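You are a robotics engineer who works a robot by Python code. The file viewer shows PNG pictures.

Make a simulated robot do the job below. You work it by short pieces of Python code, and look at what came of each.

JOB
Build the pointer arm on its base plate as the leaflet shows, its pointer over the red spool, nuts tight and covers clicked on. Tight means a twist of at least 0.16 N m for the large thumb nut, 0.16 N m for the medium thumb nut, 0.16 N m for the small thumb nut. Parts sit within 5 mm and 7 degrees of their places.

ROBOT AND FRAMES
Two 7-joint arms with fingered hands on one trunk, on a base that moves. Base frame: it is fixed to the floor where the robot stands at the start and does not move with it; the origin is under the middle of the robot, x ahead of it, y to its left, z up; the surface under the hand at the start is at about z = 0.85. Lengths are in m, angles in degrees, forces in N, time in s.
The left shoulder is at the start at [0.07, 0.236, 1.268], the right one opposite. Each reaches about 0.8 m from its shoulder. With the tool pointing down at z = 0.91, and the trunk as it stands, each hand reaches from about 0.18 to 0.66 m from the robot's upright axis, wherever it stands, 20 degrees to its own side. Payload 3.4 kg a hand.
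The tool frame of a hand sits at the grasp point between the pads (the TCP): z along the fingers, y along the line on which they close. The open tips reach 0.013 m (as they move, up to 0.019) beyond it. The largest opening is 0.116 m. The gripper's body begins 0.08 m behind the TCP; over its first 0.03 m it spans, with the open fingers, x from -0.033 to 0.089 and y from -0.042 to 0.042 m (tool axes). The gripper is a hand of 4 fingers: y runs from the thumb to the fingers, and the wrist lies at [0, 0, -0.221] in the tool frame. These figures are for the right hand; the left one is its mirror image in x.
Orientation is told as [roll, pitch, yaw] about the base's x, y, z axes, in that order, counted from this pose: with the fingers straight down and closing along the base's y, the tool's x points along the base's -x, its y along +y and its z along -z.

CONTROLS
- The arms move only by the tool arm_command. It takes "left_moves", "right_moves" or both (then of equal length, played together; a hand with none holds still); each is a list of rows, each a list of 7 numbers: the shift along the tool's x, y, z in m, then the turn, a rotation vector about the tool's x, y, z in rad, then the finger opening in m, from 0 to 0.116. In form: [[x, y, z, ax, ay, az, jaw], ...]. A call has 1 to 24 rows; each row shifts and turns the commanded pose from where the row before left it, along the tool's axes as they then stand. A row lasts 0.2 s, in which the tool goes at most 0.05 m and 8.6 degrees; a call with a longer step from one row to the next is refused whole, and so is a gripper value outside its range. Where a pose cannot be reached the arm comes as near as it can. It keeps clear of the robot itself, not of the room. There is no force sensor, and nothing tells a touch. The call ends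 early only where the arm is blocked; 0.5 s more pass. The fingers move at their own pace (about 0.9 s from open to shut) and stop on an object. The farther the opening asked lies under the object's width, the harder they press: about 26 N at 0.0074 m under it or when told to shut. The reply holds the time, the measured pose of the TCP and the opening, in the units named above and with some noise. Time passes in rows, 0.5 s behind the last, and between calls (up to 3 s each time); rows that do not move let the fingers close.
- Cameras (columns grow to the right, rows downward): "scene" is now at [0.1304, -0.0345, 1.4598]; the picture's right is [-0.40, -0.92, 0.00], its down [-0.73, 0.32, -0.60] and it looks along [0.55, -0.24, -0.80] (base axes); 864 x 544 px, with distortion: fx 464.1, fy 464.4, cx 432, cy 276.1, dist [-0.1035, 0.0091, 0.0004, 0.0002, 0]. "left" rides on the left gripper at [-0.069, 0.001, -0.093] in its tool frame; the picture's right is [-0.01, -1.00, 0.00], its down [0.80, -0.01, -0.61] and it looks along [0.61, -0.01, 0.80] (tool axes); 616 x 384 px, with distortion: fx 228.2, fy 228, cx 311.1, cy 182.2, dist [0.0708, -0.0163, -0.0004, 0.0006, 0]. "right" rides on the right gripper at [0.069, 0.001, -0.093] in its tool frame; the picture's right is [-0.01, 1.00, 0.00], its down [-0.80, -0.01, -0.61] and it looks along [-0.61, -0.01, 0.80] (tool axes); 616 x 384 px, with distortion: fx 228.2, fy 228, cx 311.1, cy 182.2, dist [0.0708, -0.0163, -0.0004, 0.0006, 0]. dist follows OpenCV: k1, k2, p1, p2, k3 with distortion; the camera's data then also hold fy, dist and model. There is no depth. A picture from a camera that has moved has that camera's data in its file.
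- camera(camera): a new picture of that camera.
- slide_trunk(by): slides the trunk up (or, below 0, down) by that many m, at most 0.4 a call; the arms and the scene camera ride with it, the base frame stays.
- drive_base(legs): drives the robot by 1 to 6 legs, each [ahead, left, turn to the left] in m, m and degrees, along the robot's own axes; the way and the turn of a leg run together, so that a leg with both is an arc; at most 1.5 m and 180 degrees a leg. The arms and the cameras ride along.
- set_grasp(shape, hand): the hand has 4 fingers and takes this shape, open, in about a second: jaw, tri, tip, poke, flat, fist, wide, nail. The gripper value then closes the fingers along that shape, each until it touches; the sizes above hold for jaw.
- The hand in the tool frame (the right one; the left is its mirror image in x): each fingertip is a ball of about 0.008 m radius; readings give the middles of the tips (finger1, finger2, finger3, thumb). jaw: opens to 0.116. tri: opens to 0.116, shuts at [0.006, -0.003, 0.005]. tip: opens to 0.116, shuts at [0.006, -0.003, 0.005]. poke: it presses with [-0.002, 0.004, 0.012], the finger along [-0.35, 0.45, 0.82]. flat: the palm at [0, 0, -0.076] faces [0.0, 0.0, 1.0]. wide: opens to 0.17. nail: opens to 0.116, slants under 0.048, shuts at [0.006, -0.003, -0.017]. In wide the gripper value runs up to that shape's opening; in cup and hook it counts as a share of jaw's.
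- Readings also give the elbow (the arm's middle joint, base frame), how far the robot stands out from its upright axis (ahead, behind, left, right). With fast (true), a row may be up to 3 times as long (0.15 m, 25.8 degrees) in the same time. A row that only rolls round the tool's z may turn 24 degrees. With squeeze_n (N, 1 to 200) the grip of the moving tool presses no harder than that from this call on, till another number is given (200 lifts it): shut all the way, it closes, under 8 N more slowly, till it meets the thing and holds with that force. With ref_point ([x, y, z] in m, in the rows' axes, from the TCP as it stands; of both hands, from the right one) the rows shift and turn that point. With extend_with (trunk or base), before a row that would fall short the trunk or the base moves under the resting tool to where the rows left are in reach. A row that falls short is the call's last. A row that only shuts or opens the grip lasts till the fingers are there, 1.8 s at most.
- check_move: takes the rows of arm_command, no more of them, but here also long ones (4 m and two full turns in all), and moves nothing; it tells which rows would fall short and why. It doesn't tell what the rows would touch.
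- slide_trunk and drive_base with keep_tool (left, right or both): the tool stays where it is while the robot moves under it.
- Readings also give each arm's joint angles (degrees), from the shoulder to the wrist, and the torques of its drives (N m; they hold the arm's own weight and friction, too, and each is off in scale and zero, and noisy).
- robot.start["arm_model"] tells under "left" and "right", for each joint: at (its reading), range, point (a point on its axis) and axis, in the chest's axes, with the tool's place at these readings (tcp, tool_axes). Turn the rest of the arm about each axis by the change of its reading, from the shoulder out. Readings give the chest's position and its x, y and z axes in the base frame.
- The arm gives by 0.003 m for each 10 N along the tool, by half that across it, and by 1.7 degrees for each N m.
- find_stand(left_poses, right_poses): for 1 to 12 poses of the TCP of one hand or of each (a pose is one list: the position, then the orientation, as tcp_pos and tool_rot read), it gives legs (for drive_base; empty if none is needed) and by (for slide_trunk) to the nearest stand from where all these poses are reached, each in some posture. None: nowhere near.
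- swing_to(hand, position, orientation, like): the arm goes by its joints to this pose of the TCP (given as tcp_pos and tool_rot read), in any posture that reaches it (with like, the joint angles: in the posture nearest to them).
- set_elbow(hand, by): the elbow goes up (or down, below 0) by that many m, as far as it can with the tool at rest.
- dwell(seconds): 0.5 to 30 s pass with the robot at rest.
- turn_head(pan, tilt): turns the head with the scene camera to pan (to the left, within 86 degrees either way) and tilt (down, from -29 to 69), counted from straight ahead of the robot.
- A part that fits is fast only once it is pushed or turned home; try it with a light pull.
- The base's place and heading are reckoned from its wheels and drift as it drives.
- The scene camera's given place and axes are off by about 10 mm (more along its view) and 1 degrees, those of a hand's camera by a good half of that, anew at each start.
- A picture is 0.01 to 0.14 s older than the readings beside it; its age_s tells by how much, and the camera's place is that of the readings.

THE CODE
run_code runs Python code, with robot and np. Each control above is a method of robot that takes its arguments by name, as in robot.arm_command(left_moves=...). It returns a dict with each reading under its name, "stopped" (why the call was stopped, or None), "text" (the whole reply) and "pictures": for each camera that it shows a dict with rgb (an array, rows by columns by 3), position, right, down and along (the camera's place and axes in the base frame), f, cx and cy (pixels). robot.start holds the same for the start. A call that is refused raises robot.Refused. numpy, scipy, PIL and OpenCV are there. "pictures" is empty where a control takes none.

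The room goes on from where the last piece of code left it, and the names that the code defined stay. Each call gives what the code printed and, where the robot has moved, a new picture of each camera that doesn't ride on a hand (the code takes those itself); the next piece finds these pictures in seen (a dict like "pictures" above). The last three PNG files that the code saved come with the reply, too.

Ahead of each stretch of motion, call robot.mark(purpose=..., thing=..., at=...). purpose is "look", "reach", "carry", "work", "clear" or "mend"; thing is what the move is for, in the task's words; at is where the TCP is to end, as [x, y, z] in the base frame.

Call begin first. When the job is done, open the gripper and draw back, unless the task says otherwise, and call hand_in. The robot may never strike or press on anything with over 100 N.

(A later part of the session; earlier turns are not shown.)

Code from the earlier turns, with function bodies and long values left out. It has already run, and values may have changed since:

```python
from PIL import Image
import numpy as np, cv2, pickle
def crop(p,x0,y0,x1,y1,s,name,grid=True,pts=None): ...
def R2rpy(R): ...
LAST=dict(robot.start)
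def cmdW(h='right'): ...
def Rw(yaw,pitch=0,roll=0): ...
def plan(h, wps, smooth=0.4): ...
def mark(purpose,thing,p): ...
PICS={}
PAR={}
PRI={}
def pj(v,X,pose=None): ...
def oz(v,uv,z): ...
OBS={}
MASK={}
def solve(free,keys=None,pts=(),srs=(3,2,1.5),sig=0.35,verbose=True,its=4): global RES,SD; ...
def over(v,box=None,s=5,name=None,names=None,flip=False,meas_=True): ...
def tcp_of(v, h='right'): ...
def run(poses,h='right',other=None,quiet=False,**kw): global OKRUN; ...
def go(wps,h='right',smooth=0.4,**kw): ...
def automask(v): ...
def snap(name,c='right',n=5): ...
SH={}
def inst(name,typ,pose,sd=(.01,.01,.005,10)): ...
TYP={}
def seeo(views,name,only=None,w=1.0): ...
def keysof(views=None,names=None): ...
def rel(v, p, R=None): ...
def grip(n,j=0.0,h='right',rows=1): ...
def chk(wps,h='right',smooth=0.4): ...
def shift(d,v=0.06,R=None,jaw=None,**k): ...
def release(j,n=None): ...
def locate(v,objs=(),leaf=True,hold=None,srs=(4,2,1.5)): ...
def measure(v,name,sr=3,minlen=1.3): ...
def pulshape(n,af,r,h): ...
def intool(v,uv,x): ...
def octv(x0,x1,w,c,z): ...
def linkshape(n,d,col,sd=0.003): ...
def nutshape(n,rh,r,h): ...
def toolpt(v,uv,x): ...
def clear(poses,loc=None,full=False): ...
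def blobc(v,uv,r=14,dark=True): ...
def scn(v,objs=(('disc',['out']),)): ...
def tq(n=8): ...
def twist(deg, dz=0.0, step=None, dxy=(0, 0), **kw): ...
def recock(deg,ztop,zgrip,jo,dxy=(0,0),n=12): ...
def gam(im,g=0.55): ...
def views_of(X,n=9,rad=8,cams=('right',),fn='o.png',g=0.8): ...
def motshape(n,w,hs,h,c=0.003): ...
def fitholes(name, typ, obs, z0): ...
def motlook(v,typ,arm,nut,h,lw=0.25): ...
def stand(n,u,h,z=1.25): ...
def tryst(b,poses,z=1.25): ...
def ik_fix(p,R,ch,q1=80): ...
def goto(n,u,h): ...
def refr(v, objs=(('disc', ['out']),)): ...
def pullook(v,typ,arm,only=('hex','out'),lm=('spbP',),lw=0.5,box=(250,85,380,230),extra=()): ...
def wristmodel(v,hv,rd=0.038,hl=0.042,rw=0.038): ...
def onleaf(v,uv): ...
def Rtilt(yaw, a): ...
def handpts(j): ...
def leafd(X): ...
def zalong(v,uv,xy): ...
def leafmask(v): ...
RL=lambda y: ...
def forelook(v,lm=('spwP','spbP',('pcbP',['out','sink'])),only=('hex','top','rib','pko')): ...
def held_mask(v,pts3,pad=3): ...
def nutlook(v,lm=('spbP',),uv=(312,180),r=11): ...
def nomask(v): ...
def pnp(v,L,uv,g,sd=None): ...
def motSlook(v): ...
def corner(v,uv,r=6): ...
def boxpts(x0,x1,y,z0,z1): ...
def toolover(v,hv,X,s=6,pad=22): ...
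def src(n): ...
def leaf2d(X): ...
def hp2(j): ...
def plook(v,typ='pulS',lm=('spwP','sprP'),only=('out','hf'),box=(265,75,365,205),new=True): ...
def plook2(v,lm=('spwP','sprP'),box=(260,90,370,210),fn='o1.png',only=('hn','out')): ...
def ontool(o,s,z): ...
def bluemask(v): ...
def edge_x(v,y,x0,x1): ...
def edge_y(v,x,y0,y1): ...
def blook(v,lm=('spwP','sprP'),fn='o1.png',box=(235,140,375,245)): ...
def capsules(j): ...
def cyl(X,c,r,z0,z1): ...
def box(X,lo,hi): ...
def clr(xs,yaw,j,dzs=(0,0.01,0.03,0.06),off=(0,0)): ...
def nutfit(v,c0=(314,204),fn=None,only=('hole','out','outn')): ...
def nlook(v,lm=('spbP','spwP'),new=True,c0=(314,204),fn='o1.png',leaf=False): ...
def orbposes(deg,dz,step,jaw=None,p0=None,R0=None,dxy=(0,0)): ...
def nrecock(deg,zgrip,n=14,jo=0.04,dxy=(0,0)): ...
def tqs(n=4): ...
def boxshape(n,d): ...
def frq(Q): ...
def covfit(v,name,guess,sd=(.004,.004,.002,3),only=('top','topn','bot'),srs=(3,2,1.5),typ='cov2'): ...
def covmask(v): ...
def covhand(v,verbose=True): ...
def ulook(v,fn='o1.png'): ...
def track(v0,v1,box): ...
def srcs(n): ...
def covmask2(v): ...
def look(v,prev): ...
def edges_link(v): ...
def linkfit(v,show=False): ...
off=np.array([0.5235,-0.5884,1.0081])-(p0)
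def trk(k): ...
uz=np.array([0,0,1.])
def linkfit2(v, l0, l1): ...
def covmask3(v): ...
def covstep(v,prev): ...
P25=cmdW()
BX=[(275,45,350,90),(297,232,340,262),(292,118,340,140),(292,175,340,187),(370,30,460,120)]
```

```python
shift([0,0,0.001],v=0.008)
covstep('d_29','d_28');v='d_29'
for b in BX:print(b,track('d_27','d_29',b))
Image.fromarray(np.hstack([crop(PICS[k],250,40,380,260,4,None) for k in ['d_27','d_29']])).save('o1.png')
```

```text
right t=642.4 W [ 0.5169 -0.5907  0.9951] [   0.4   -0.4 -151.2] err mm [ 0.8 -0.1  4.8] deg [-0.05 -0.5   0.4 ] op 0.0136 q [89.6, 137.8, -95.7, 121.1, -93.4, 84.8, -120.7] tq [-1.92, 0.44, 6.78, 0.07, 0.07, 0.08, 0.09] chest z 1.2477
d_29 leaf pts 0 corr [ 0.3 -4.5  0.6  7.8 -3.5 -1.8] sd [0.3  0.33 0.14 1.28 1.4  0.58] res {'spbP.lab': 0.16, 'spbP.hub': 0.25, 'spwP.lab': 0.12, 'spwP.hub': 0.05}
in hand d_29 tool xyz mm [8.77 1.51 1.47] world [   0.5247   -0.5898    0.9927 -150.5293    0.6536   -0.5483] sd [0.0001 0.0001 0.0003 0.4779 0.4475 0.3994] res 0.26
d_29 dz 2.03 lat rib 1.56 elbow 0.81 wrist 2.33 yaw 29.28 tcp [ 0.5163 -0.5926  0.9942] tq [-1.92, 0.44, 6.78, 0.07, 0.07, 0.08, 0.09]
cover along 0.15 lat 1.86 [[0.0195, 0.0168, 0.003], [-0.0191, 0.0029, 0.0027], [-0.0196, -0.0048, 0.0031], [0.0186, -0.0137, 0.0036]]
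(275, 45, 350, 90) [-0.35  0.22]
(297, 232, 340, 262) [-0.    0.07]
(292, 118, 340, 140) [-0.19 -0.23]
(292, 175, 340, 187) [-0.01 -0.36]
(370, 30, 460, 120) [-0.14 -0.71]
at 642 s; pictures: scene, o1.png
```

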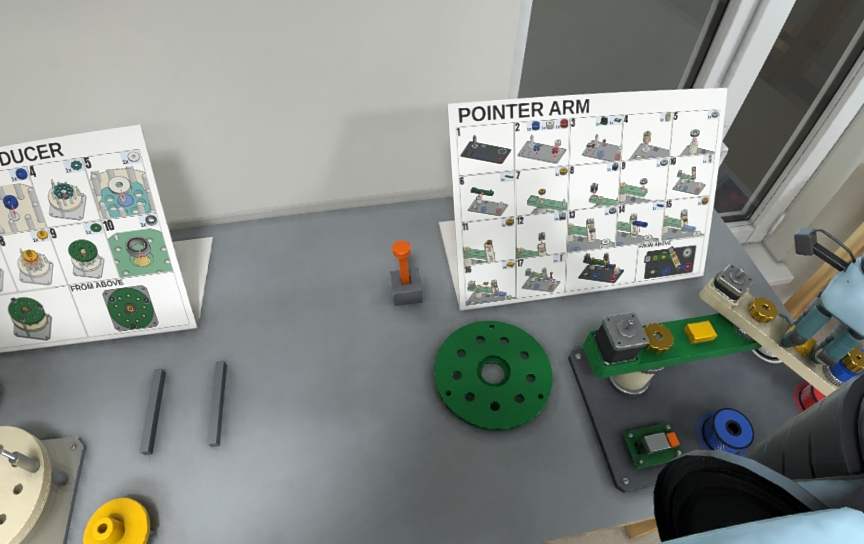

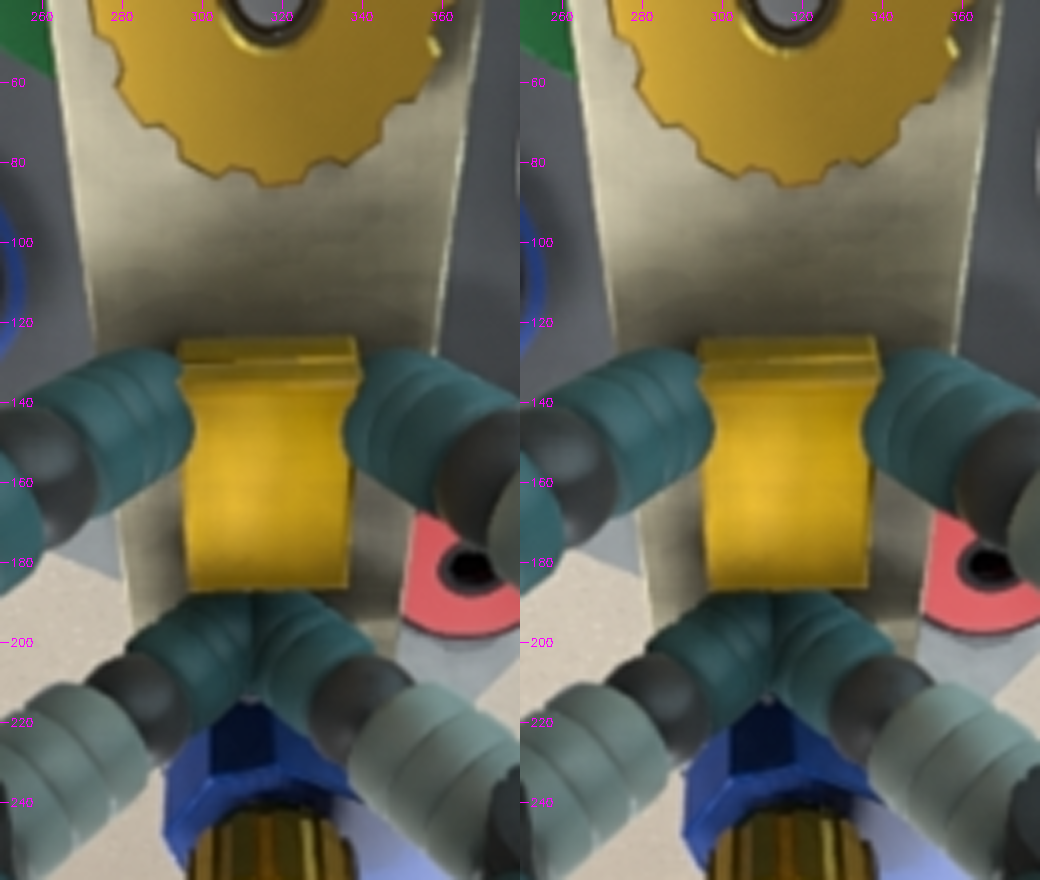

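```python
shift([0,0,0.001],v=0.008)
covstep('d_30','d_29');v='d_30'
for b in BX:print(b,track('d_27','d_30',b))
Image.fromarray(np.hstack([crop(PICS[k],250,40,380,260,4,None) for k in ['d_27','d_30']])).save('p1.png')
```

```text
right t=643.0 W [ 0.5149 -0.5908  0.995 ] [   0.4   -0.4 -151.2] err mm [-1.2 -0.2  3.7] deg [-0.05 -0.5   0.4 ] op 0.0135 q [89.6, 137.9, -95.6, 121.2, -93.3, 84.9, -120.7] tq [-2.11, 0.44, 7.13, -0.11, 0.01, 0.1, 0.16] chest z 1.2477
d_30 leaf pts 0 corr [ 1.3 -3.7  0.   8.2 -3.9 -1.5] sd [0.31 0.33 0.14 1.28 1.4  0.58] res {'spbP.lab': 0.16, 'spbP.hub': 0.23, 'spwP.lab': 0.14, 'spwP.hub': 0.06}
in hand d_30 tool xyz mm [8.93 1.53 1.29] world [   0.5247   -0.5895    0.9935 -150.7471    0.7921   -0.5719] sd [0.0001 0.0001 0.0003 0.4917 0.447  0.3927] res 0.22
d_30 dz 2.33 lat rib 1.30 elbow 0.59 wrist 2.02 yaw 29.23 tcp [ 0.5161 -0.5924  0.9948] tq [-2.11, 0.44, 7.13, -0.11, 0.01, 0.1, 0.16]
cover along 0.25 lat 1.59 [[0.0195, 0.0168, 0.003], [-0.0191, 0.0029, 0.0027], [-0.0196, -0.0048, 0.0031], [0.0186, -0.0137, 0.0036]]
(275, 45, 350, 90) [-0.18 -0.  ]
(297, 232, 340, 262) [-0.21  0.03]
(292, 118, 340, 140) [-0.39 -0.47]
(292, 175, 340, 187) [-0.09 -0.42]
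(370, 30, 460, 120) [-0.11 -1.13]
at 643 s; pictures: scene, p1.png
```

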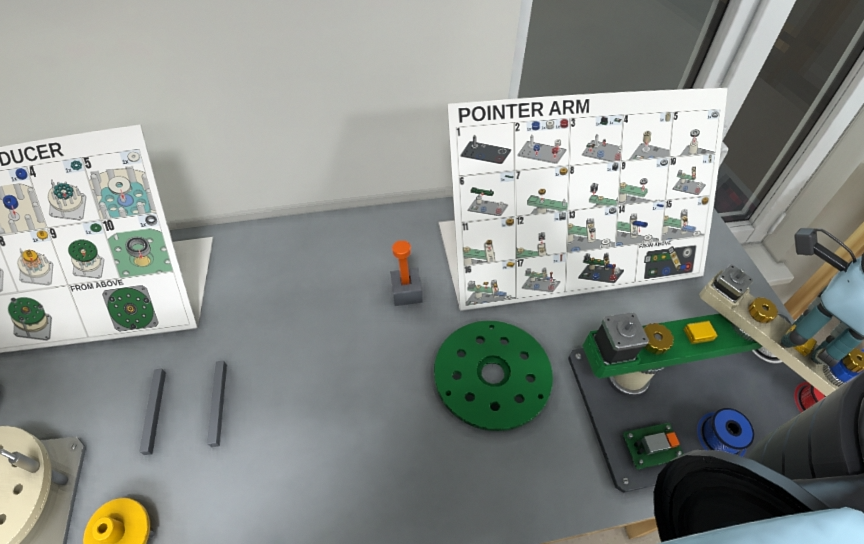

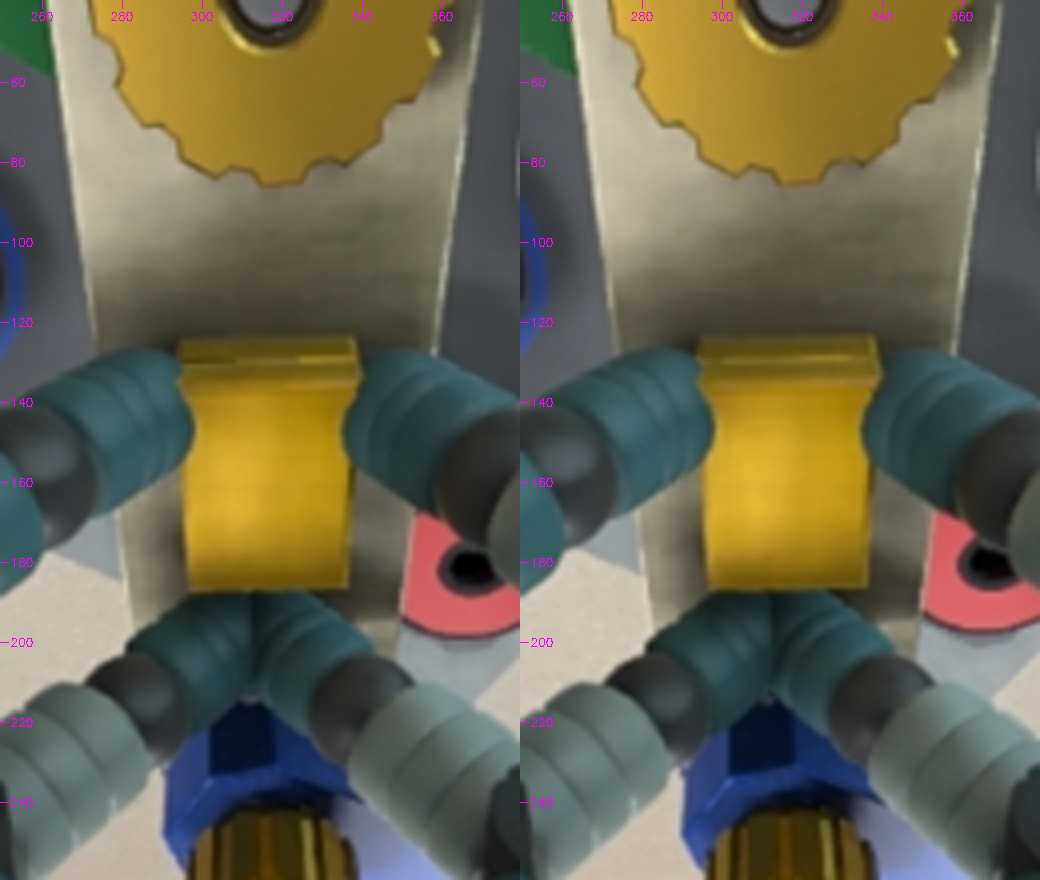

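```python
print(TYP['ptr'],SH[TYP['ptr']].keys(),PAR['d_'+TYP['ptr']],PAR['o_ptr'])
pc,Rc=cmdW()
mark('clear','second cover',pc+off+uz*0.06)
run([(pc-uz*0.0017,Rc,0.0)],quiet=True)
release(0.029);snap('d_31')
Rq=Rw(180);ptop=np.array([0.775,-0.133,0.960])
ph=ptop-Rq[:,0]*0.019+uz*0.035
wps=[(pc+uz*0.02,Rc,0.029,0.08),(pc+np.array([0.006,0.006,0.06]),Rc,0.032,0.15)]
go(wps,smooth=0.2);snap('d_32');linkfit2('d_31',.001,.0003)
Image.fromarray(crop(PICS['d_32'],150,0,480,300,3,None)).save('o1.png')
```

```text
ptr dict_keys(['top', 'low']) [0.0129 0.0099] [ 0.775  -0.1332  0.9597 -0.    ]
right t=646.5 W [ 0.5215 -0.5867  1.0558] [   0.5   -0.3 -151.2] err mm [-0.7 -2.1  4.5] deg [-0.09 -0.63  0.4 ] op 0.032 q [90.2, 136.9, -84.4, 121.4, -87.7, 95.0, -119.5] tq [-1.58, -0.59, 5.7, -0.83, 0.06, 0.11, 0.1] chest z 1.248
d_31 dz 3.80 lat rib -4.33 elbow 2.15 wrist -11.00 yaw 21.75 tcp [ 0.5141 -0.59    0.9948] tq [-1.99, -0.13, 5.97, 0.01, 0.11, 0.05, 0.08]
at 646 s; pictures: scene, o1.png
```

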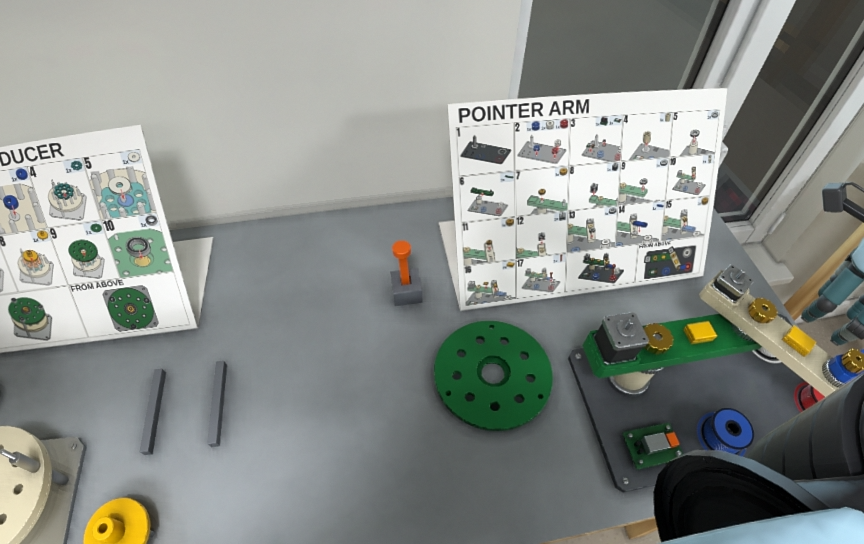

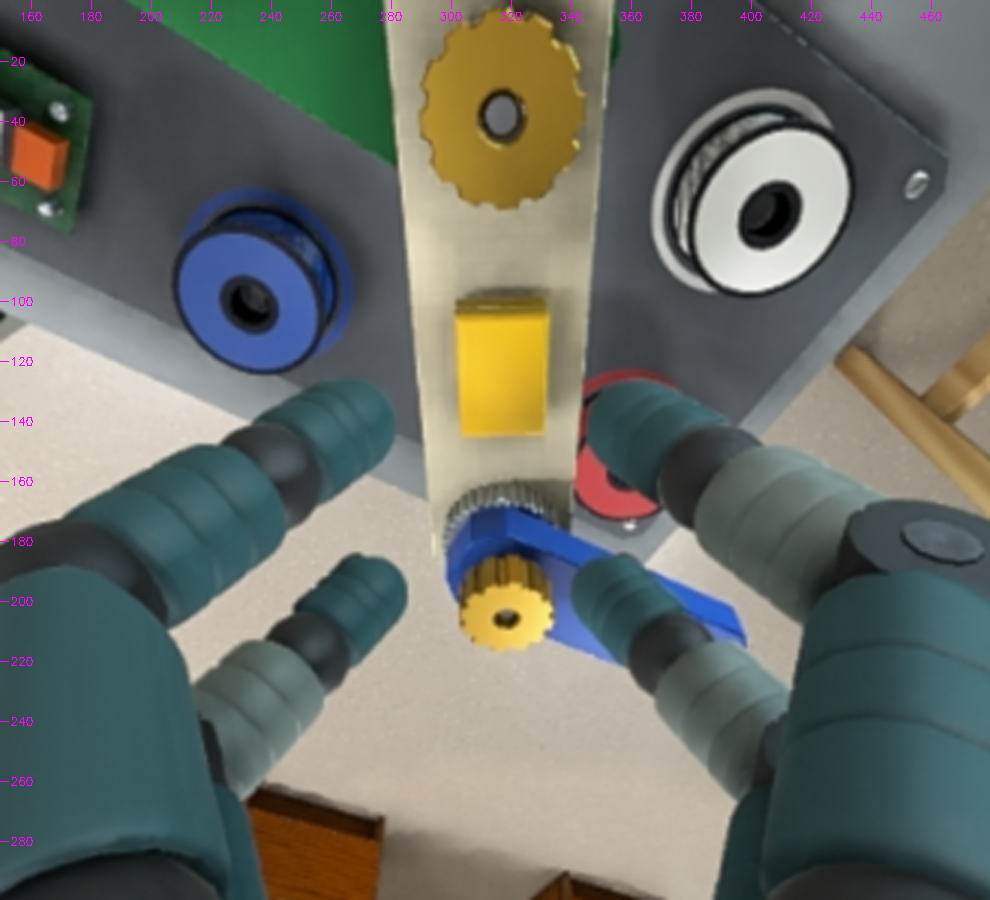

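```python
v='d_32';PRI['v_'+v]=(PAR['v_d_30'].copy(),np.array([.002]*6));PAR['v_'+v]=PAR['v_d_30'].copy()
locate(v,['spbP','spwP'],leaf=False);linkfit2(v,.001,.0003)
from scipy.ndimage import map_coordinates as mc
def nutang(v,c,z,r0,N=14,rng=None):
    im=PICS[v]['rgb'].astype(float);y=(im[...,0]+im[...,1])/2-im[...,2]
    th=np.radians(np.arange(0,360,1.0));rs=np.arange(r0-0.004,r0+0.004,0.0001);out=[]
    for a in th:
        X=np.c_[c[0]+rs*np.cos(a),c[1]+rs*np.sin(a),np.full(len(rs),z)];uv=pj(v,X)
        if uv[:,1].min()<1:out.append(np.nan);continue
        p=mc(y,[uv[:,1],uv[:,0]],order=1);h=(p[:10].mean()+p[-10:].mean())/2;out.append(rs[0]+0.0001*((p>h).sum()))
    out=np.array(out);ok=np.isfinite(out)
    if rng is not None:ok&=np.cos(th-np.radians(rng[0]))>np.cos(np.radians(rng[1]))
    best=[]
    for n in ([N] if N else range(8,20)):
        A=np.c_[np.ones(ok.sum()),np.cos(th[ok]),np.sin(th[ok]),np.cos(n*th[ok]),np.sin(n*th[ok])];k=np.linalg.lstsq(A,out[ok],rcond=None)[0]
        best.append((np.hypot(k[3],k[4])*1000,n,np.degrees(np.arctan2(k[4],k[3]))/n,k[:3]*1000))
    b=max(best,key=lambda x:x[0]);print(v,'amp %.2f N %d phase %.2f'%b[:3],b[3].round(2))
for v in ['d_1','d_2','d_9','d_10','d_16','d_19','d_23','d_24','d_32']:nutang(v,(0.5722,-0.5625),0.9984,0.0172,N=None,rng=(208,100))
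```

```text
d_32 leaf pts 0 corr [-1.2 -4.6  0.8  8.2 -3.3 -2.7] sd [0.51 0.54 0.22 1.74 1.86 0.71] res {'spbP.lab': 0.14, 'spbP.hub': 0.12, 'spwP.lab': 0.19, 'spwP.hub': 0.06}
d_32 dz 2.34 lat rib 1.67 elbow 0.57 wrist 2.81 yaw 29.65 tcp [ 0.5214 -0.5886  1.0558] tq [-1.58, -0.59, 5.7, -0.83, 0.06, 0.11, 0.1]
d_1 amp 0.51 N 12 phase 2.44 [15.27 -0.55  0.05]
d_2 amp 0.58 N 12 phase 3.47 [15.16 -0.26 -0.28]
d_9 amp 0.54 N 12 phase 4.49 [15.19 -0.11 -0.61]
d_10 amp 0.53 N 12 phase 4.83 [15.27  0.31 -0.34]
d_16 amp 0.53 N 12 phase 4.71 [15.24  0.03 -0.58]
d_19 amp 0.68 N 13 phase -0.41 [16.15  1.53  0.19]
d_23 amp 0.53 N 13 phase -7.63 [15.33 -0.32 -0.76]
d_24 amp 0.53 N 13 phase -7.97 [15.25 -0.4  -0.55]
d_32 amp 0.47 N 13 phase -8.08 [15.43 -0.21 -0.64]
at 646 s; pictures: none, as the robot has not moved
```

```python
def rect(v,c,z,half=0.022,n=330):
    xs=np.linspace(-half,half,n);U,N=np.meshgrid(-xs,-xs);X=np.c_[c[0]+N.ravel(),c[1]+U.ravel(),np.full(n*n,z)];uv=pj(v,X).astype(np.float32)
    return cv2.remap(PICS[v]['rgb'],uv[:,0].reshape(n,n),uv[:,1].reshape(n,n),cv2.INTER_CUBIC)
def nutang2(v,z=0.9984,N=12):
    n=441;im=rect(v,(0.5722,-0.5625),z,0.022,n).astype(float);y=(im[...,0]+im[...,1])/2-im[...,2]
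    c=np.array([220.,220.]);th=np.radians(np.arange(0,360,1.0));rs=np.arange(125,185,1.0)
    for it in range(3):
        out=[]
        for a in th:
            r_,c_=c[0]-rs*np.cos(a),c[1]-rs*np.sin(a);p=mc(y,[r_,c_],order=1);g=mc(im.sum(2),[r_,c_],order=1)
            h=(p[:8].mean()+p[-8:].mean())/2;out.append(np.nan if g.min()<5 else rs[0]+(p>h).sum())
        out=np.array(out,float);ok=np.isfinite(out)&(np.cos(th-np.radians(208))>-0.35)
        res={}
        for n_ in (11,12,13,14,15,16):
            A=np.c_[np.ones(ok.sum()),np.cos(th[ok]),np.sin(th[ok]),np.cos(2*th[ok]),np.sin(2*th[ok]),np.cos(n_*th[ok]),np.sin(n_*th[ok])];k=np.linalg.lstsq(A,out[ok],rcond=None)[0];res[n_]=k
        A=np.c_[np.ones(ok.sum()),np.cos(th[ok]),np.sin(th[ok])];k=np.linalg.lstsq(A,out[ok],rcond=None)[0];c-=k[1:3]
    s=[]
    for n_,k in res.items():
        ph=np.degrees(np.arctan2(k[6],k[5]))/n_;ph=(ph-208+180/n_)%(360/n_)-180/n_;s.append('%d:%.1f@%.1f'%(n_,np.hypot(k[5],k[6]),ph))
    print(v,c.round(1),' '.join(s))
for v in ['d_1','d_2','d_4','d_9','d_10','d_16','d_19','d_23','d_24','d_30','d_32']:nutang2(v)
Image.fromarray(np.hstack([rect(v,(0.5722,-0.5625),0.9984) for v in ['d_1','d_19','d_23','d_32']])).save('p1.png')
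```

```text
d_1 [227.8 219.5] 11:2.9@5.3 12:6.0@5.1 13:3.2@3.9 14:1.2@-6.4 15:0.9@-8.8 16:0.5@4.8
d_2 [224.8 223.5] 11:3.3@5.4 12:6.6@5.2 13:3.4@4.4 14:1.0@-6.9 15:0.6@-8.7 16:0.7@5.5
d_4 [222.2 225.5] 11:2.9@5.6 12:6.2@5.4 13:3.1@4.6 14:1.2@-7.0 15:0.6@-8.0 16:1.0@4.2
d_9 [223.2 227.5] 11:2.9@5.6 12:6.5@5.3 13:3.5@4.5 14:1.0@-6.4 15:0.5@-6.9 16:1.0@3.9
d_10 [219.3 225.2] 11:3.3@5.8 12:6.3@5.7 13:3.1@4.9 14:0.9@-6.9 15:0.4@-9.0 16:0.8@4.4
d_16 [221.8 227.4] 11:3.1@5.8 12:6.3@5.5 13:3.3@4.5 14:1.1@-5.7 15:0.5@-7.3 16:0.8@4.4
d_19 [209.8 231.7] 11:3.0@5.9 12:6.6@5.7 13:3.5@4.9 14:1.2@-6.3 15:0.7@-7.4 16:0.9@4.7
d_23 [226.1 229.4] 11:2.6@5.7 12:6.2@5.4 13:3.5@4.2 14:0.9@-5.4 15:0.4@-9.8 16:0.9@5.0
d_24 [226.7 226.9] 11:2.9@5.7 12:6.3@5.3 13:3.4@4.5 14:0.9@-6.6 15:0.4@-8.7 16:0.9@4.6
d_30 [224.8 226.3] 11:3.0@5.4 12:6.6@5.3 13:3.6@4.6 14:1.0@-7.1 15:0.8@-8.3 16:0.8@4.5
d_32 [226.  228.2] 11:2.6@5.4 12:5.8@5.1 13:3.1@4.2 14:0.8@-6.2 15:0.3@-7.9 16:0.8@3.9
at 646 s; pictures: p1.png
```

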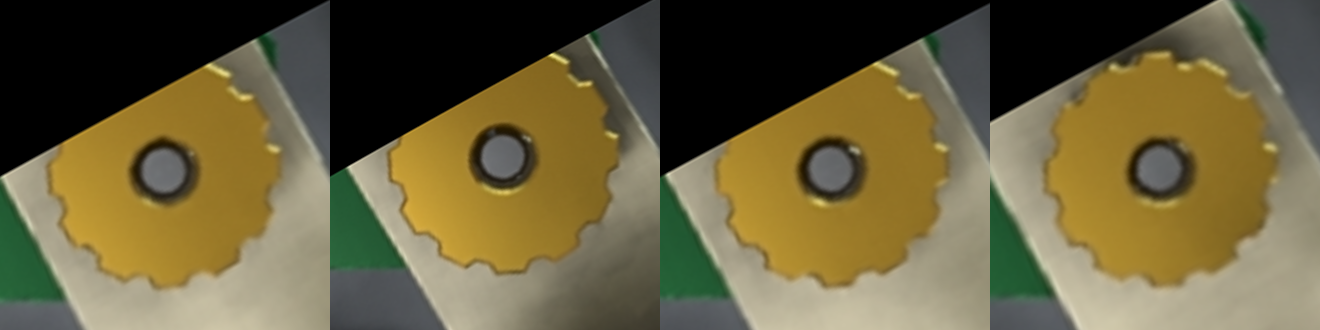

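```python
Rq=Rw(180);ptop=np.array([0.775,-0.1332,0.9597])
ph=ptop-Rq[:,0]*0.019+uz*0.028
mark('reach','orange pointer',ptop-Rq[:,0]*0.019)
wps=[((0.585,-0.46,1.068),Rw(200),0.038,0.22),((0.625,-0.32,1.068),Rw(191),0.044,0.25),((0.715,-0.17,1.04),Rw(182),0.044,0.25),(ph+uz*0.015,Rq,0.044,0.18),(ph,Rq,0.044,0.08)]
P=plan('right',wps,0.4);clear(P)
if chk(wps,'right',0.4):
    run(P);snap('e_1');Image.fromarray(crop(PICS['e_1'],0,0,616,384,2,None)).save('o1.png')
```

```text
min leaf 0.040 wall 0.137
right t=650.8 W [ 0.752  -0.1321  0.9954] [   0.1    0.4 -179.5] err mm [-4.   1.1  7.7] deg [-0.1 -0.4  0.5] op 0.0438 q [82.9, 40.3, -86.0, 91.4, -96.0, 89.2, -24.9] tq [11.84, -0.18, 6.27, 0.42, -0.01, -0.03, 0.12] chest z 1.2489
at 651 s; pictures: scene, o1.png
```

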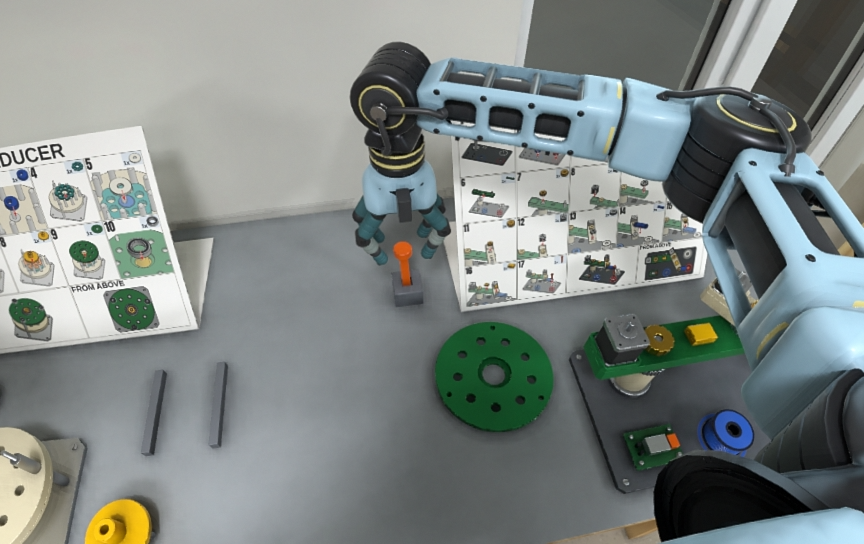

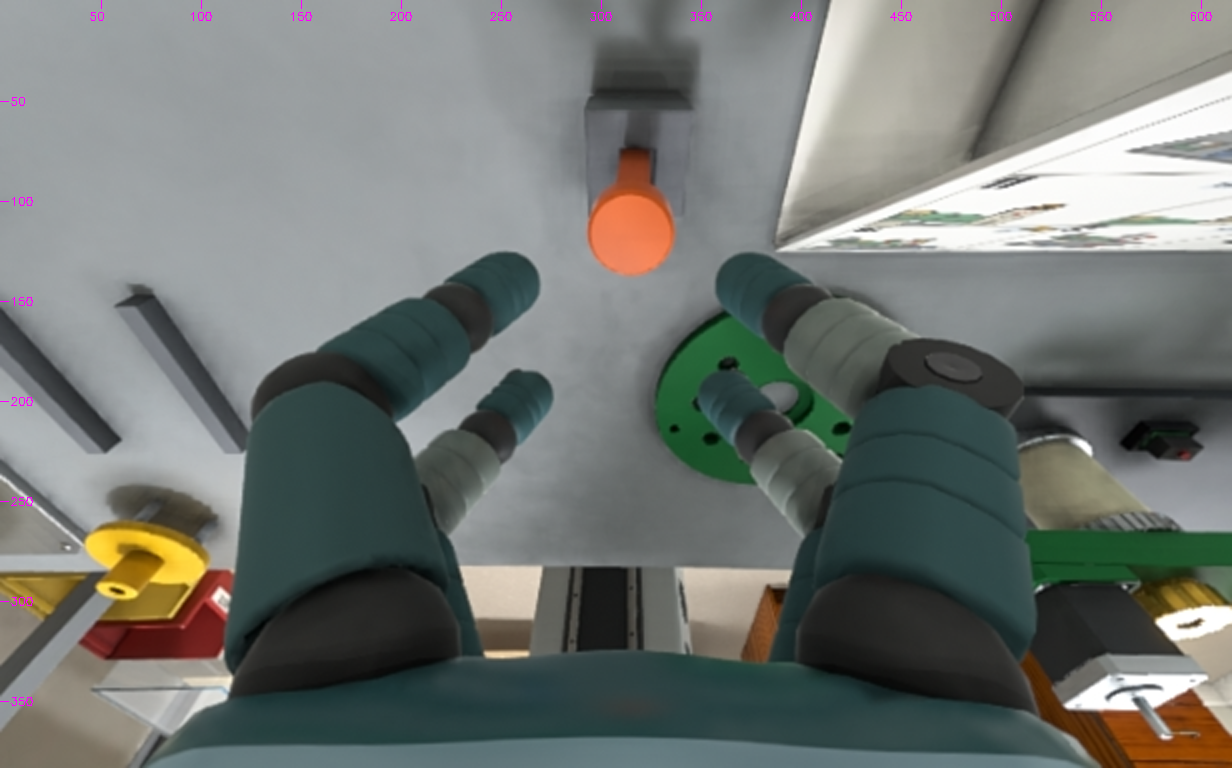

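```python
v='e_1';PRI['v_'+v]=(np.zeros(6),np.array([.002]*6))
for cn,c in SH['ptr'].items(): print(cn,{k:x for k,x in c.items() if not callable(x)})
for k in keysof(None,['ptr']):OBS[k]['frozen']=True
inst('pt2','ptr',PAR['o_ptr'].copy(),(.006,.006,.003,1))
ks=seeo(v,'pt2');solve(['o_pt2'],keys=ks,srs=(6,3,1.5))
t,R=tcp_of(v);print('tcp',t,R2rpy(R),'head in tool',R.T@(PAR['o_pt2'][:3]-t)*1000,LAST['right_fingertips'])
Image.fromarray(over(v,[280,35,355,145],9,None,['pt2.top','pt2.low'])).save('p1.png')
Image.fromarray(crop(snap('S65','scene'),350,200,460,320,8,None)).save('p2.png')
```

```text
top {'k': 'c', 'pol': [-1, 0, 1], 'side': 'far'}
low {'k': 'c', 'pol': [-1, 0, 1], 'side': 'near'}
med|r| {'e_1': 0.09}
o_pt2 [ 0.7739 -0.1321  0.9595  0.0001] sd [0.0001 0.0001 0.0004 1.    ]
tcp [ 0.7544 -0.1312  0.9952] [   0.0705    0.4563 -179.5283] head in tool [19.1896  1.0203 35.8032] [[0.0186, 0.0303, 0.0054], [-0.0189, 0.0284, 0.0051], [-0.0193, -0.0302, 0.005], [0.0191, -0.0286, 0.0045]]
at 651 s; pictures: p1.png, p2.png
```

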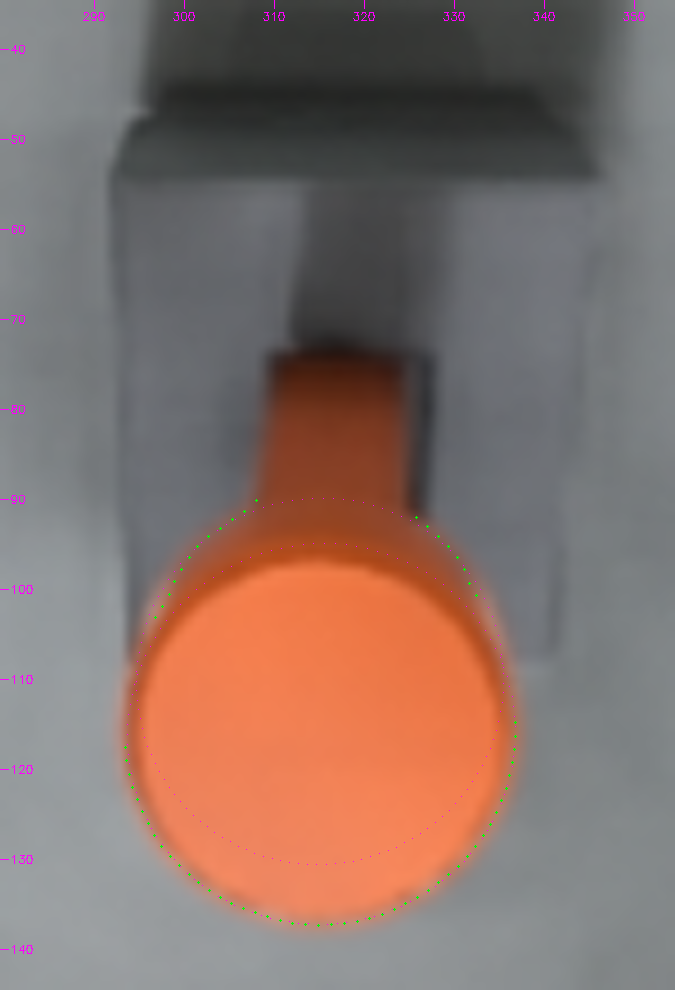

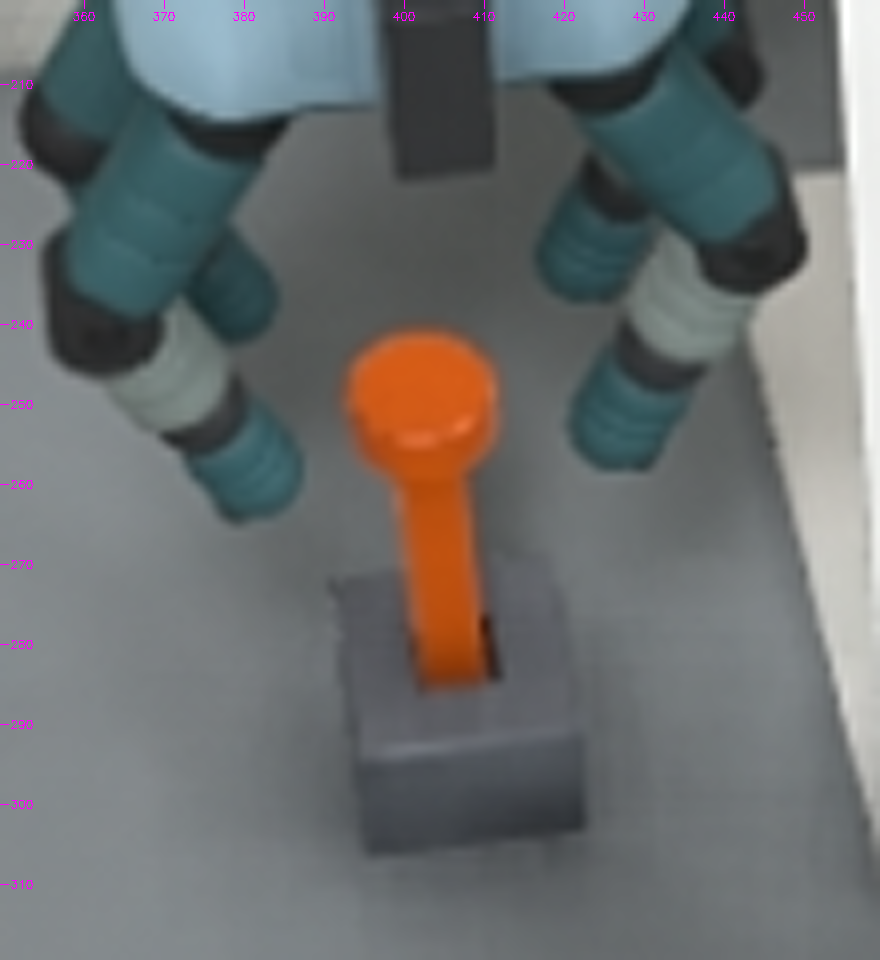

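```python
print('shaft at holder top',oz(v,(316.7,83),0.8825),'hole',oz(v,(318.2,83),0.8825),oz(v,(309,73.5),0.8825),oz(v,(327.5,73.7),0.8825))
hd=PAR['o_pt2'][:3].copy()
p,R=rel(v,hd-Rq@np.array([0.019,0.0,0.001]),Rq);print((p-cmdW()[0])*1000)
go([(p+uz*0.012,R,0.040,0.07),(p,R,0.037,0.04)],smooth=0.2)
v='e_2';snap(v);PRI['v_'+v]=(np.zeros(6),np.array([.002]*6))
t,Rt=tcp_of(v)
m=MASK[v].copy();m[105:185,283:343]=False;MASK[v]=m
for k in keysof(None,['pt2']):del OBS[k]
inst('pt2','ptr',[*hd,0],(.004,.004,.003,1))
ks=seeo(v,'pt2');solve(['o_pt2'],keys=ks,srs=(6,3,1.5))
print('tcp',t,R2rpy(Rt),'head in tool',Rt.T@(PAR['o_pt2'][:3]-t)*1000,LAST['right_fingertips'])
Image.fromarray(over(v,[250,60,380,210],6,None,['pt2.top','pt2.low'])).save('o1.png')
```

```text
shaft at holder top [ 0.7742 -0.1342  0.8825] hole [ 0.7742 -0.1355  0.8825] [ 0.7815 -0.1275  0.8825] [ 0.7815 -0.1431  0.8825]
[  0.4822  -0.904  -34.6479]
right t=652.7 W [ 0.752  -0.1347  0.9574] [   0.1   -0.1 -179.9] err mm [-4.5 -0.6  4.3] deg [-0.17 -0.36  0.57] op 0.0374 q [79.4, 39.8, -87.7, 89.8, -98.2, 85.6, -25.2] tq [11.92, -0.31, 6.56, 0.34, 0.12, 0.13, 0.05] chest z 1.2489
med|r| {'e_2': 0.14}
o_pt2 [ 0.7726 -0.1314  0.9585 -0.0003] sd [0.0001 0.     0.0002 1.    ]
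tcp [ 0.7527 -0.1322  0.9574] [   0.1716    0.0029 -179.9905] head in tool [19.9545 -0.8277 -1.0403] [[0.0182, 0.0259, 0.005], [-0.0191, 0.0258, 0.0053], [-0.0195, -0.0273, 0.0053], [0.0193, -0.0267, 0.0042]]
at 653 s; pictures: scene, o1.png
```

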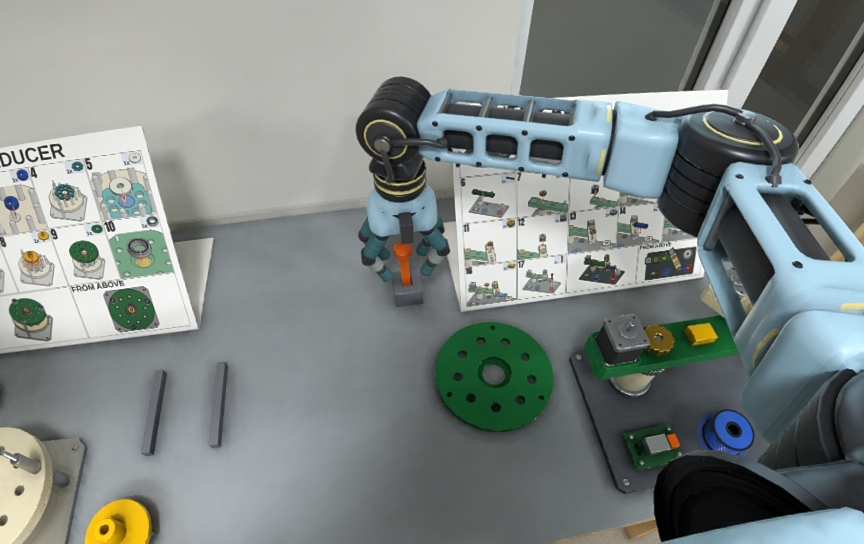

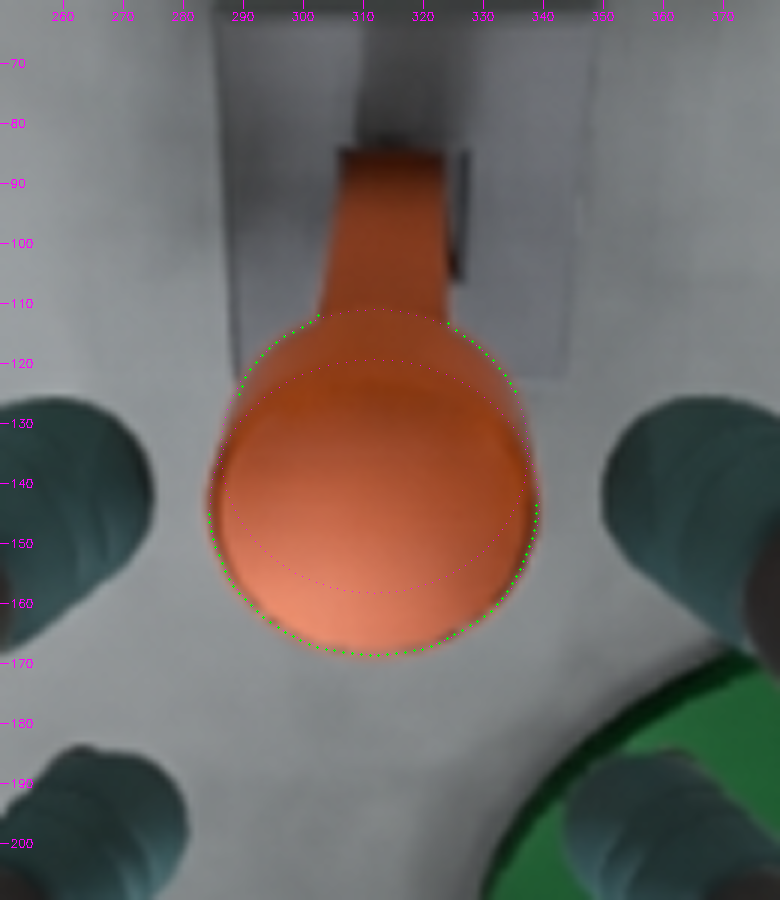

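```python
pc,Rc=cmdW()
run([(pc+np.array([0.0005,-0.001,0.001]),Rc,0.035),(pc+np.array([0.0009,-0.002,0.0017]),Rc,0.033)],quiet=True)
grip(14,rows=1)
run([(cmdW()[0],Rc,0.0)]*3)
v='e_3';snap(v);PRI['v_'+v]=(np.zeros(6),np.array([.002]*6));print(LAST['right_fingertips'])
Image.fromarray(crop(PICS[v],250,60,380,210,6,None)).save('p1.png')
```

```text
right t=655.1 W [ 0.7537 -0.1374  0.9608] [   0.2   -0.1 -179.9] err mm [-3.6 -1.3  6. ] deg [-0.27 -0.36  0.57] op 0.0134 q [79.6, 40.2, -87.5, 89.8, -98.0, 85.8, -25.6] tq [12.13, 0.22, 6.31, 0.4, 0.08, 0.05, 0.07] chest z 1.2489
 tips [[0.0199, 0.02, 0.0047], [-0.0188, 0.0092, 0.0048], [-0.019, -0.0061, 0.0044], [0.0189, -0.0197, 0.0046]]
right t=656.4 W [ 0.7538 -0.1375  0.9607] [   0.2   -0.2 -179.9] err mm [-3.6 -1.4  5.9] deg [-0.27 -0.26  0.57] op 0.0134 q [79.6, 40.2, -87.5, 89.8, -98.0, 85.8, -25.6] tq [12.53, -0.15, 6.52, 0.35, 0.09, 0.06, 0.09] chest z 1.2489
[[0.0193, 0.0184, 0.0052], [-0.0191, 0.0069, 0.0031], [-0.0187, -0.0039, 0.004], [0.0183, -0.0181, 0.004]]
at 656 s; pictures: scene, p1.png
```

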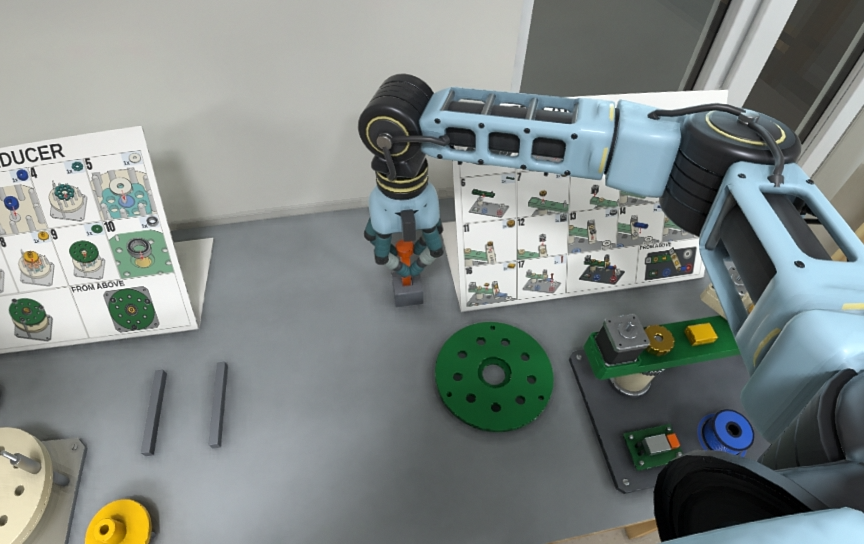

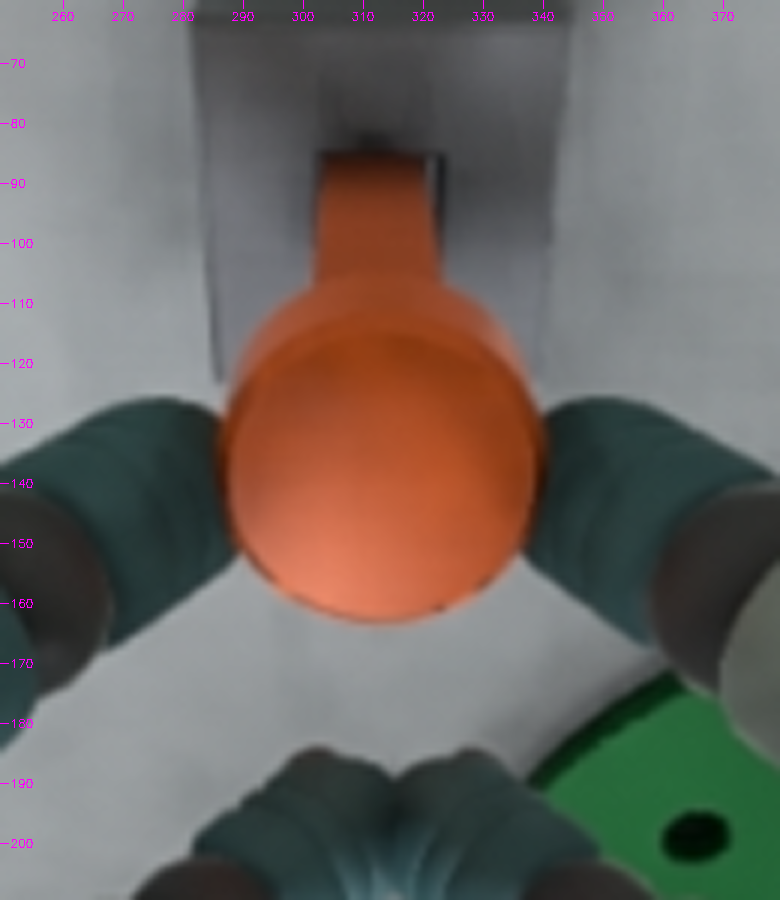

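```python
def headfit(v,g,sd=(.003,.003,.003,1)):
    t,Rt=tcp_of(v);automask(v)
    m=MASK[v].copy();m[100:180,280:346]=False;m[124:156,280:292]=True;m[124:156,335:346]=True;m[95:114,298:328]=True;MASK[v]=m
    for k in keysof(None,['pt2']):del OBS[k]
    inst('pt2','ptr',[*(t+Rt@np.array(g)),0],sd)
    ks=seeo(v,'pt2');solve(['o_pt2'],keys=ks,srs=(4,2,1.5),verbose=False);l=Rt.T@(PAR['o_pt2'][:3]-t)
    print('tcp',t,R2rpy(Rt).round(2),'head in tool',(l*1000).round(2),'sd',SD['o_pt2'][:3]*1000,'world',PAR['o_pt2'][:3]);return l
l=headfit('e_3',[0.0215,0,0.0005])
Image.fromarray(over('e_3',[250,60,380,210],6,None,['pt2.top','pt2.low'])).save('o1.png')
```

```text
tcp [ 0.7553 -0.1354  0.9595] [  0.1   -0.03 180.  ] head in tool [22.27 -0.33  0.41] sd [0.1147 0.0484 0.2168] world [ 0.7776 -0.1351  0.959 ]
at 656 s; pictures: o1.png
```

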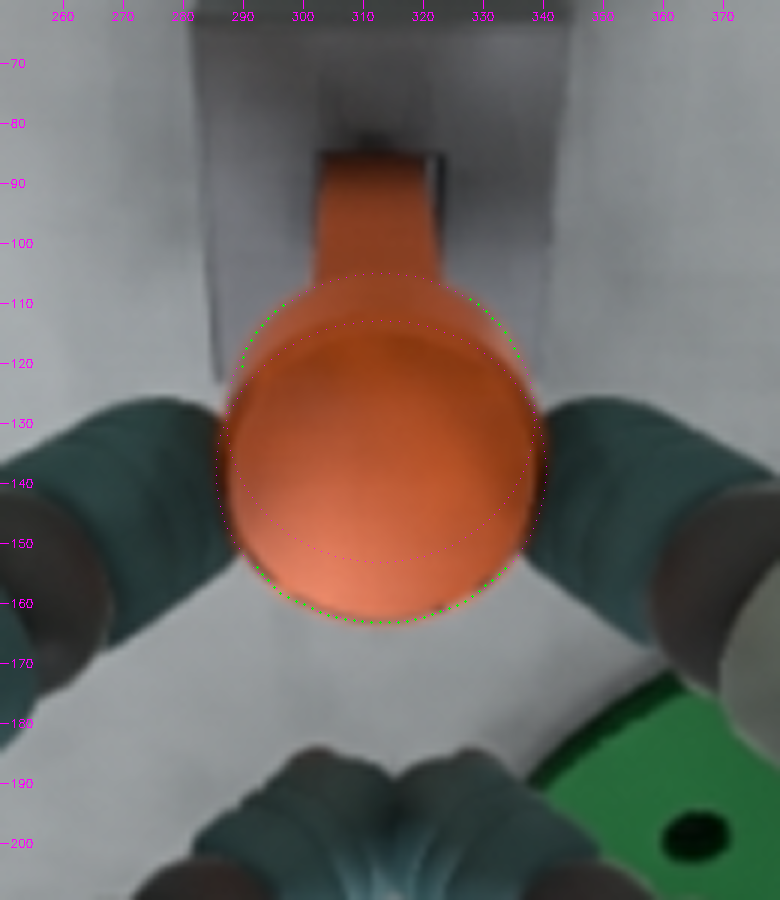

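```python
pc,Rc=cmdW()
mark('carry','orange pointer to the blue link',np.array([0.455,-0.687,1.016]))
go([(pc+uz*0.014,Rc,0,0.015)],smooth=0.2)
v='e_4';snap(v);PRI['v_'+v]=(np.zeros(6),np.array([.002]*6));print(LAST['right_fingertips'])
l=headfit(v,l)
Image.fromarray(over(v,[250,60,380,210],6,None,['pt2.top','pt2.low'])).save('p1.png')
```

```text
right t=658.2 W [ 0.754  -0.1374  0.9755] [   0.1   -0.1 -179.9] err mm [-3.3 -1.3  6.7] deg [-0.17 -0.36  0.57] op 0.0134 q [80.8, 40.5, -86.7, 90.4, -97.0, 87.4, -25.5] tq [12.83, 0.09, 6.54, 0.18, 0.1, 0.1, 0.07] chest z 1.2489
[[0.0193, 0.0184, 0.0052], [-0.0191, 0.0069, 0.0031], [-0.0187, -0.0039, 0.004], [0.0184, -0.0164, 0.0036]]
tcp [ 0.7545 -0.1341  0.974 ] [  0.12  -0.04 179.91] head in tool [22.42 -0.32  0.23] sd [0.1147 0.0485 0.2172] world [ 0.7769 -0.1338  0.9737]
at 658 s; pictures: scene, p1.png
```

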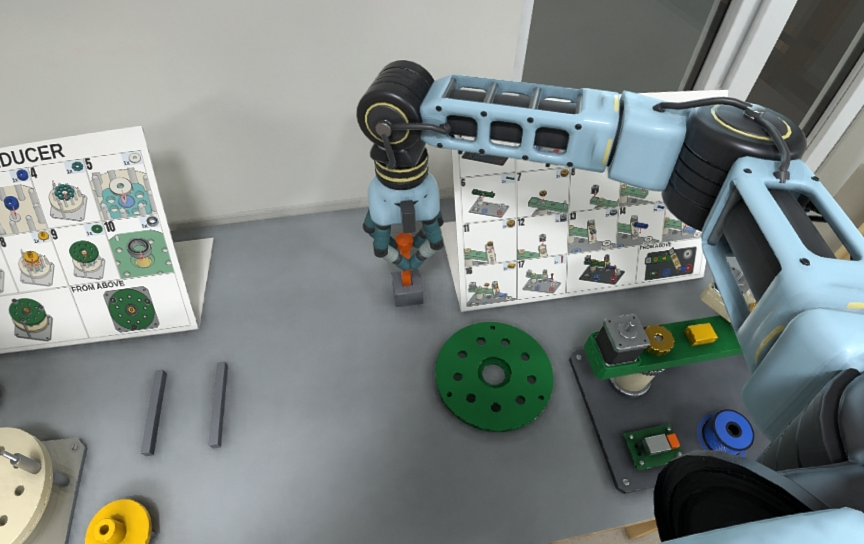

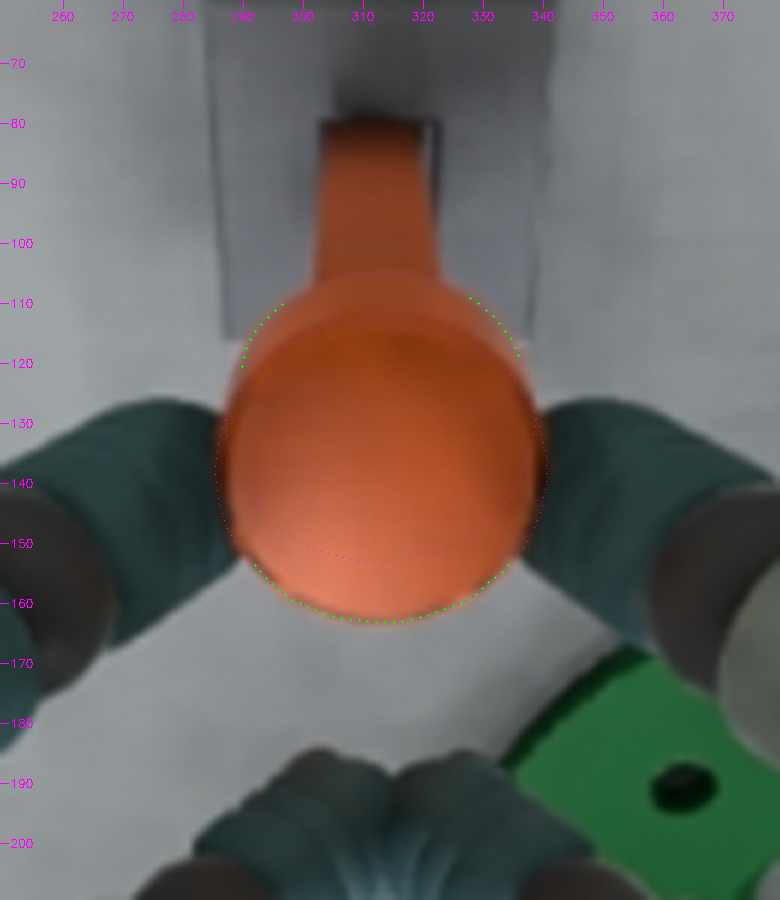

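```python
pc,Rc=cmdW()
go([(pc+uz*0.028,Rc,0,0.05),(pc+np.array([-0.012,-0.004,0.075]),Rc,0,0.12)],smooth=0.2)
v='e_5';snap(v);PRI['v_'+v]=(np.zeros(6),np.array([.002]*6));print(LAST['right_fingertips'])
l=headfit(v,l)
Image.fromarray(over(v,[270,50,360,180],8,None,['pt2.top','pt2.low'])).save('o1.png')
Image.fromarray(crop(snap('S66','scene'),340,140,470,320,6,None)).save('o2.png')
```

```text
right t=660.0 W [ 0.7415 -0.142   1.05  ] [   0.1   -0.1 -179.9] err mm [-3.9 -1.9  6.2] deg [-0.17 -0.36  0.57] op 0.0131 q [87.1, 42.7, -82.3, 95.2, -91.7, 95.9, -23.0] tq [12.55, -0.65, 6.78, -0.38, 0.14, 0.13, 0.08] chest z 1.2489
[[0.0185, 0.0171, 0.0055], [-0.0191, 0.0069, 0.0031], [-0.0187, -0.0039, 0.004], [0.0184, -0.0164, 0.0036]]
tcp [ 0.7425 -0.1398  1.0495] [  0.18  -0.06 179.87] head in tool [22.49 -0.28  0.14] sd [0.1151 0.048  0.2182] world [ 0.765  -0.1395  1.0493]
at 660 s; pictures: scene, o1.png, o2.png
```

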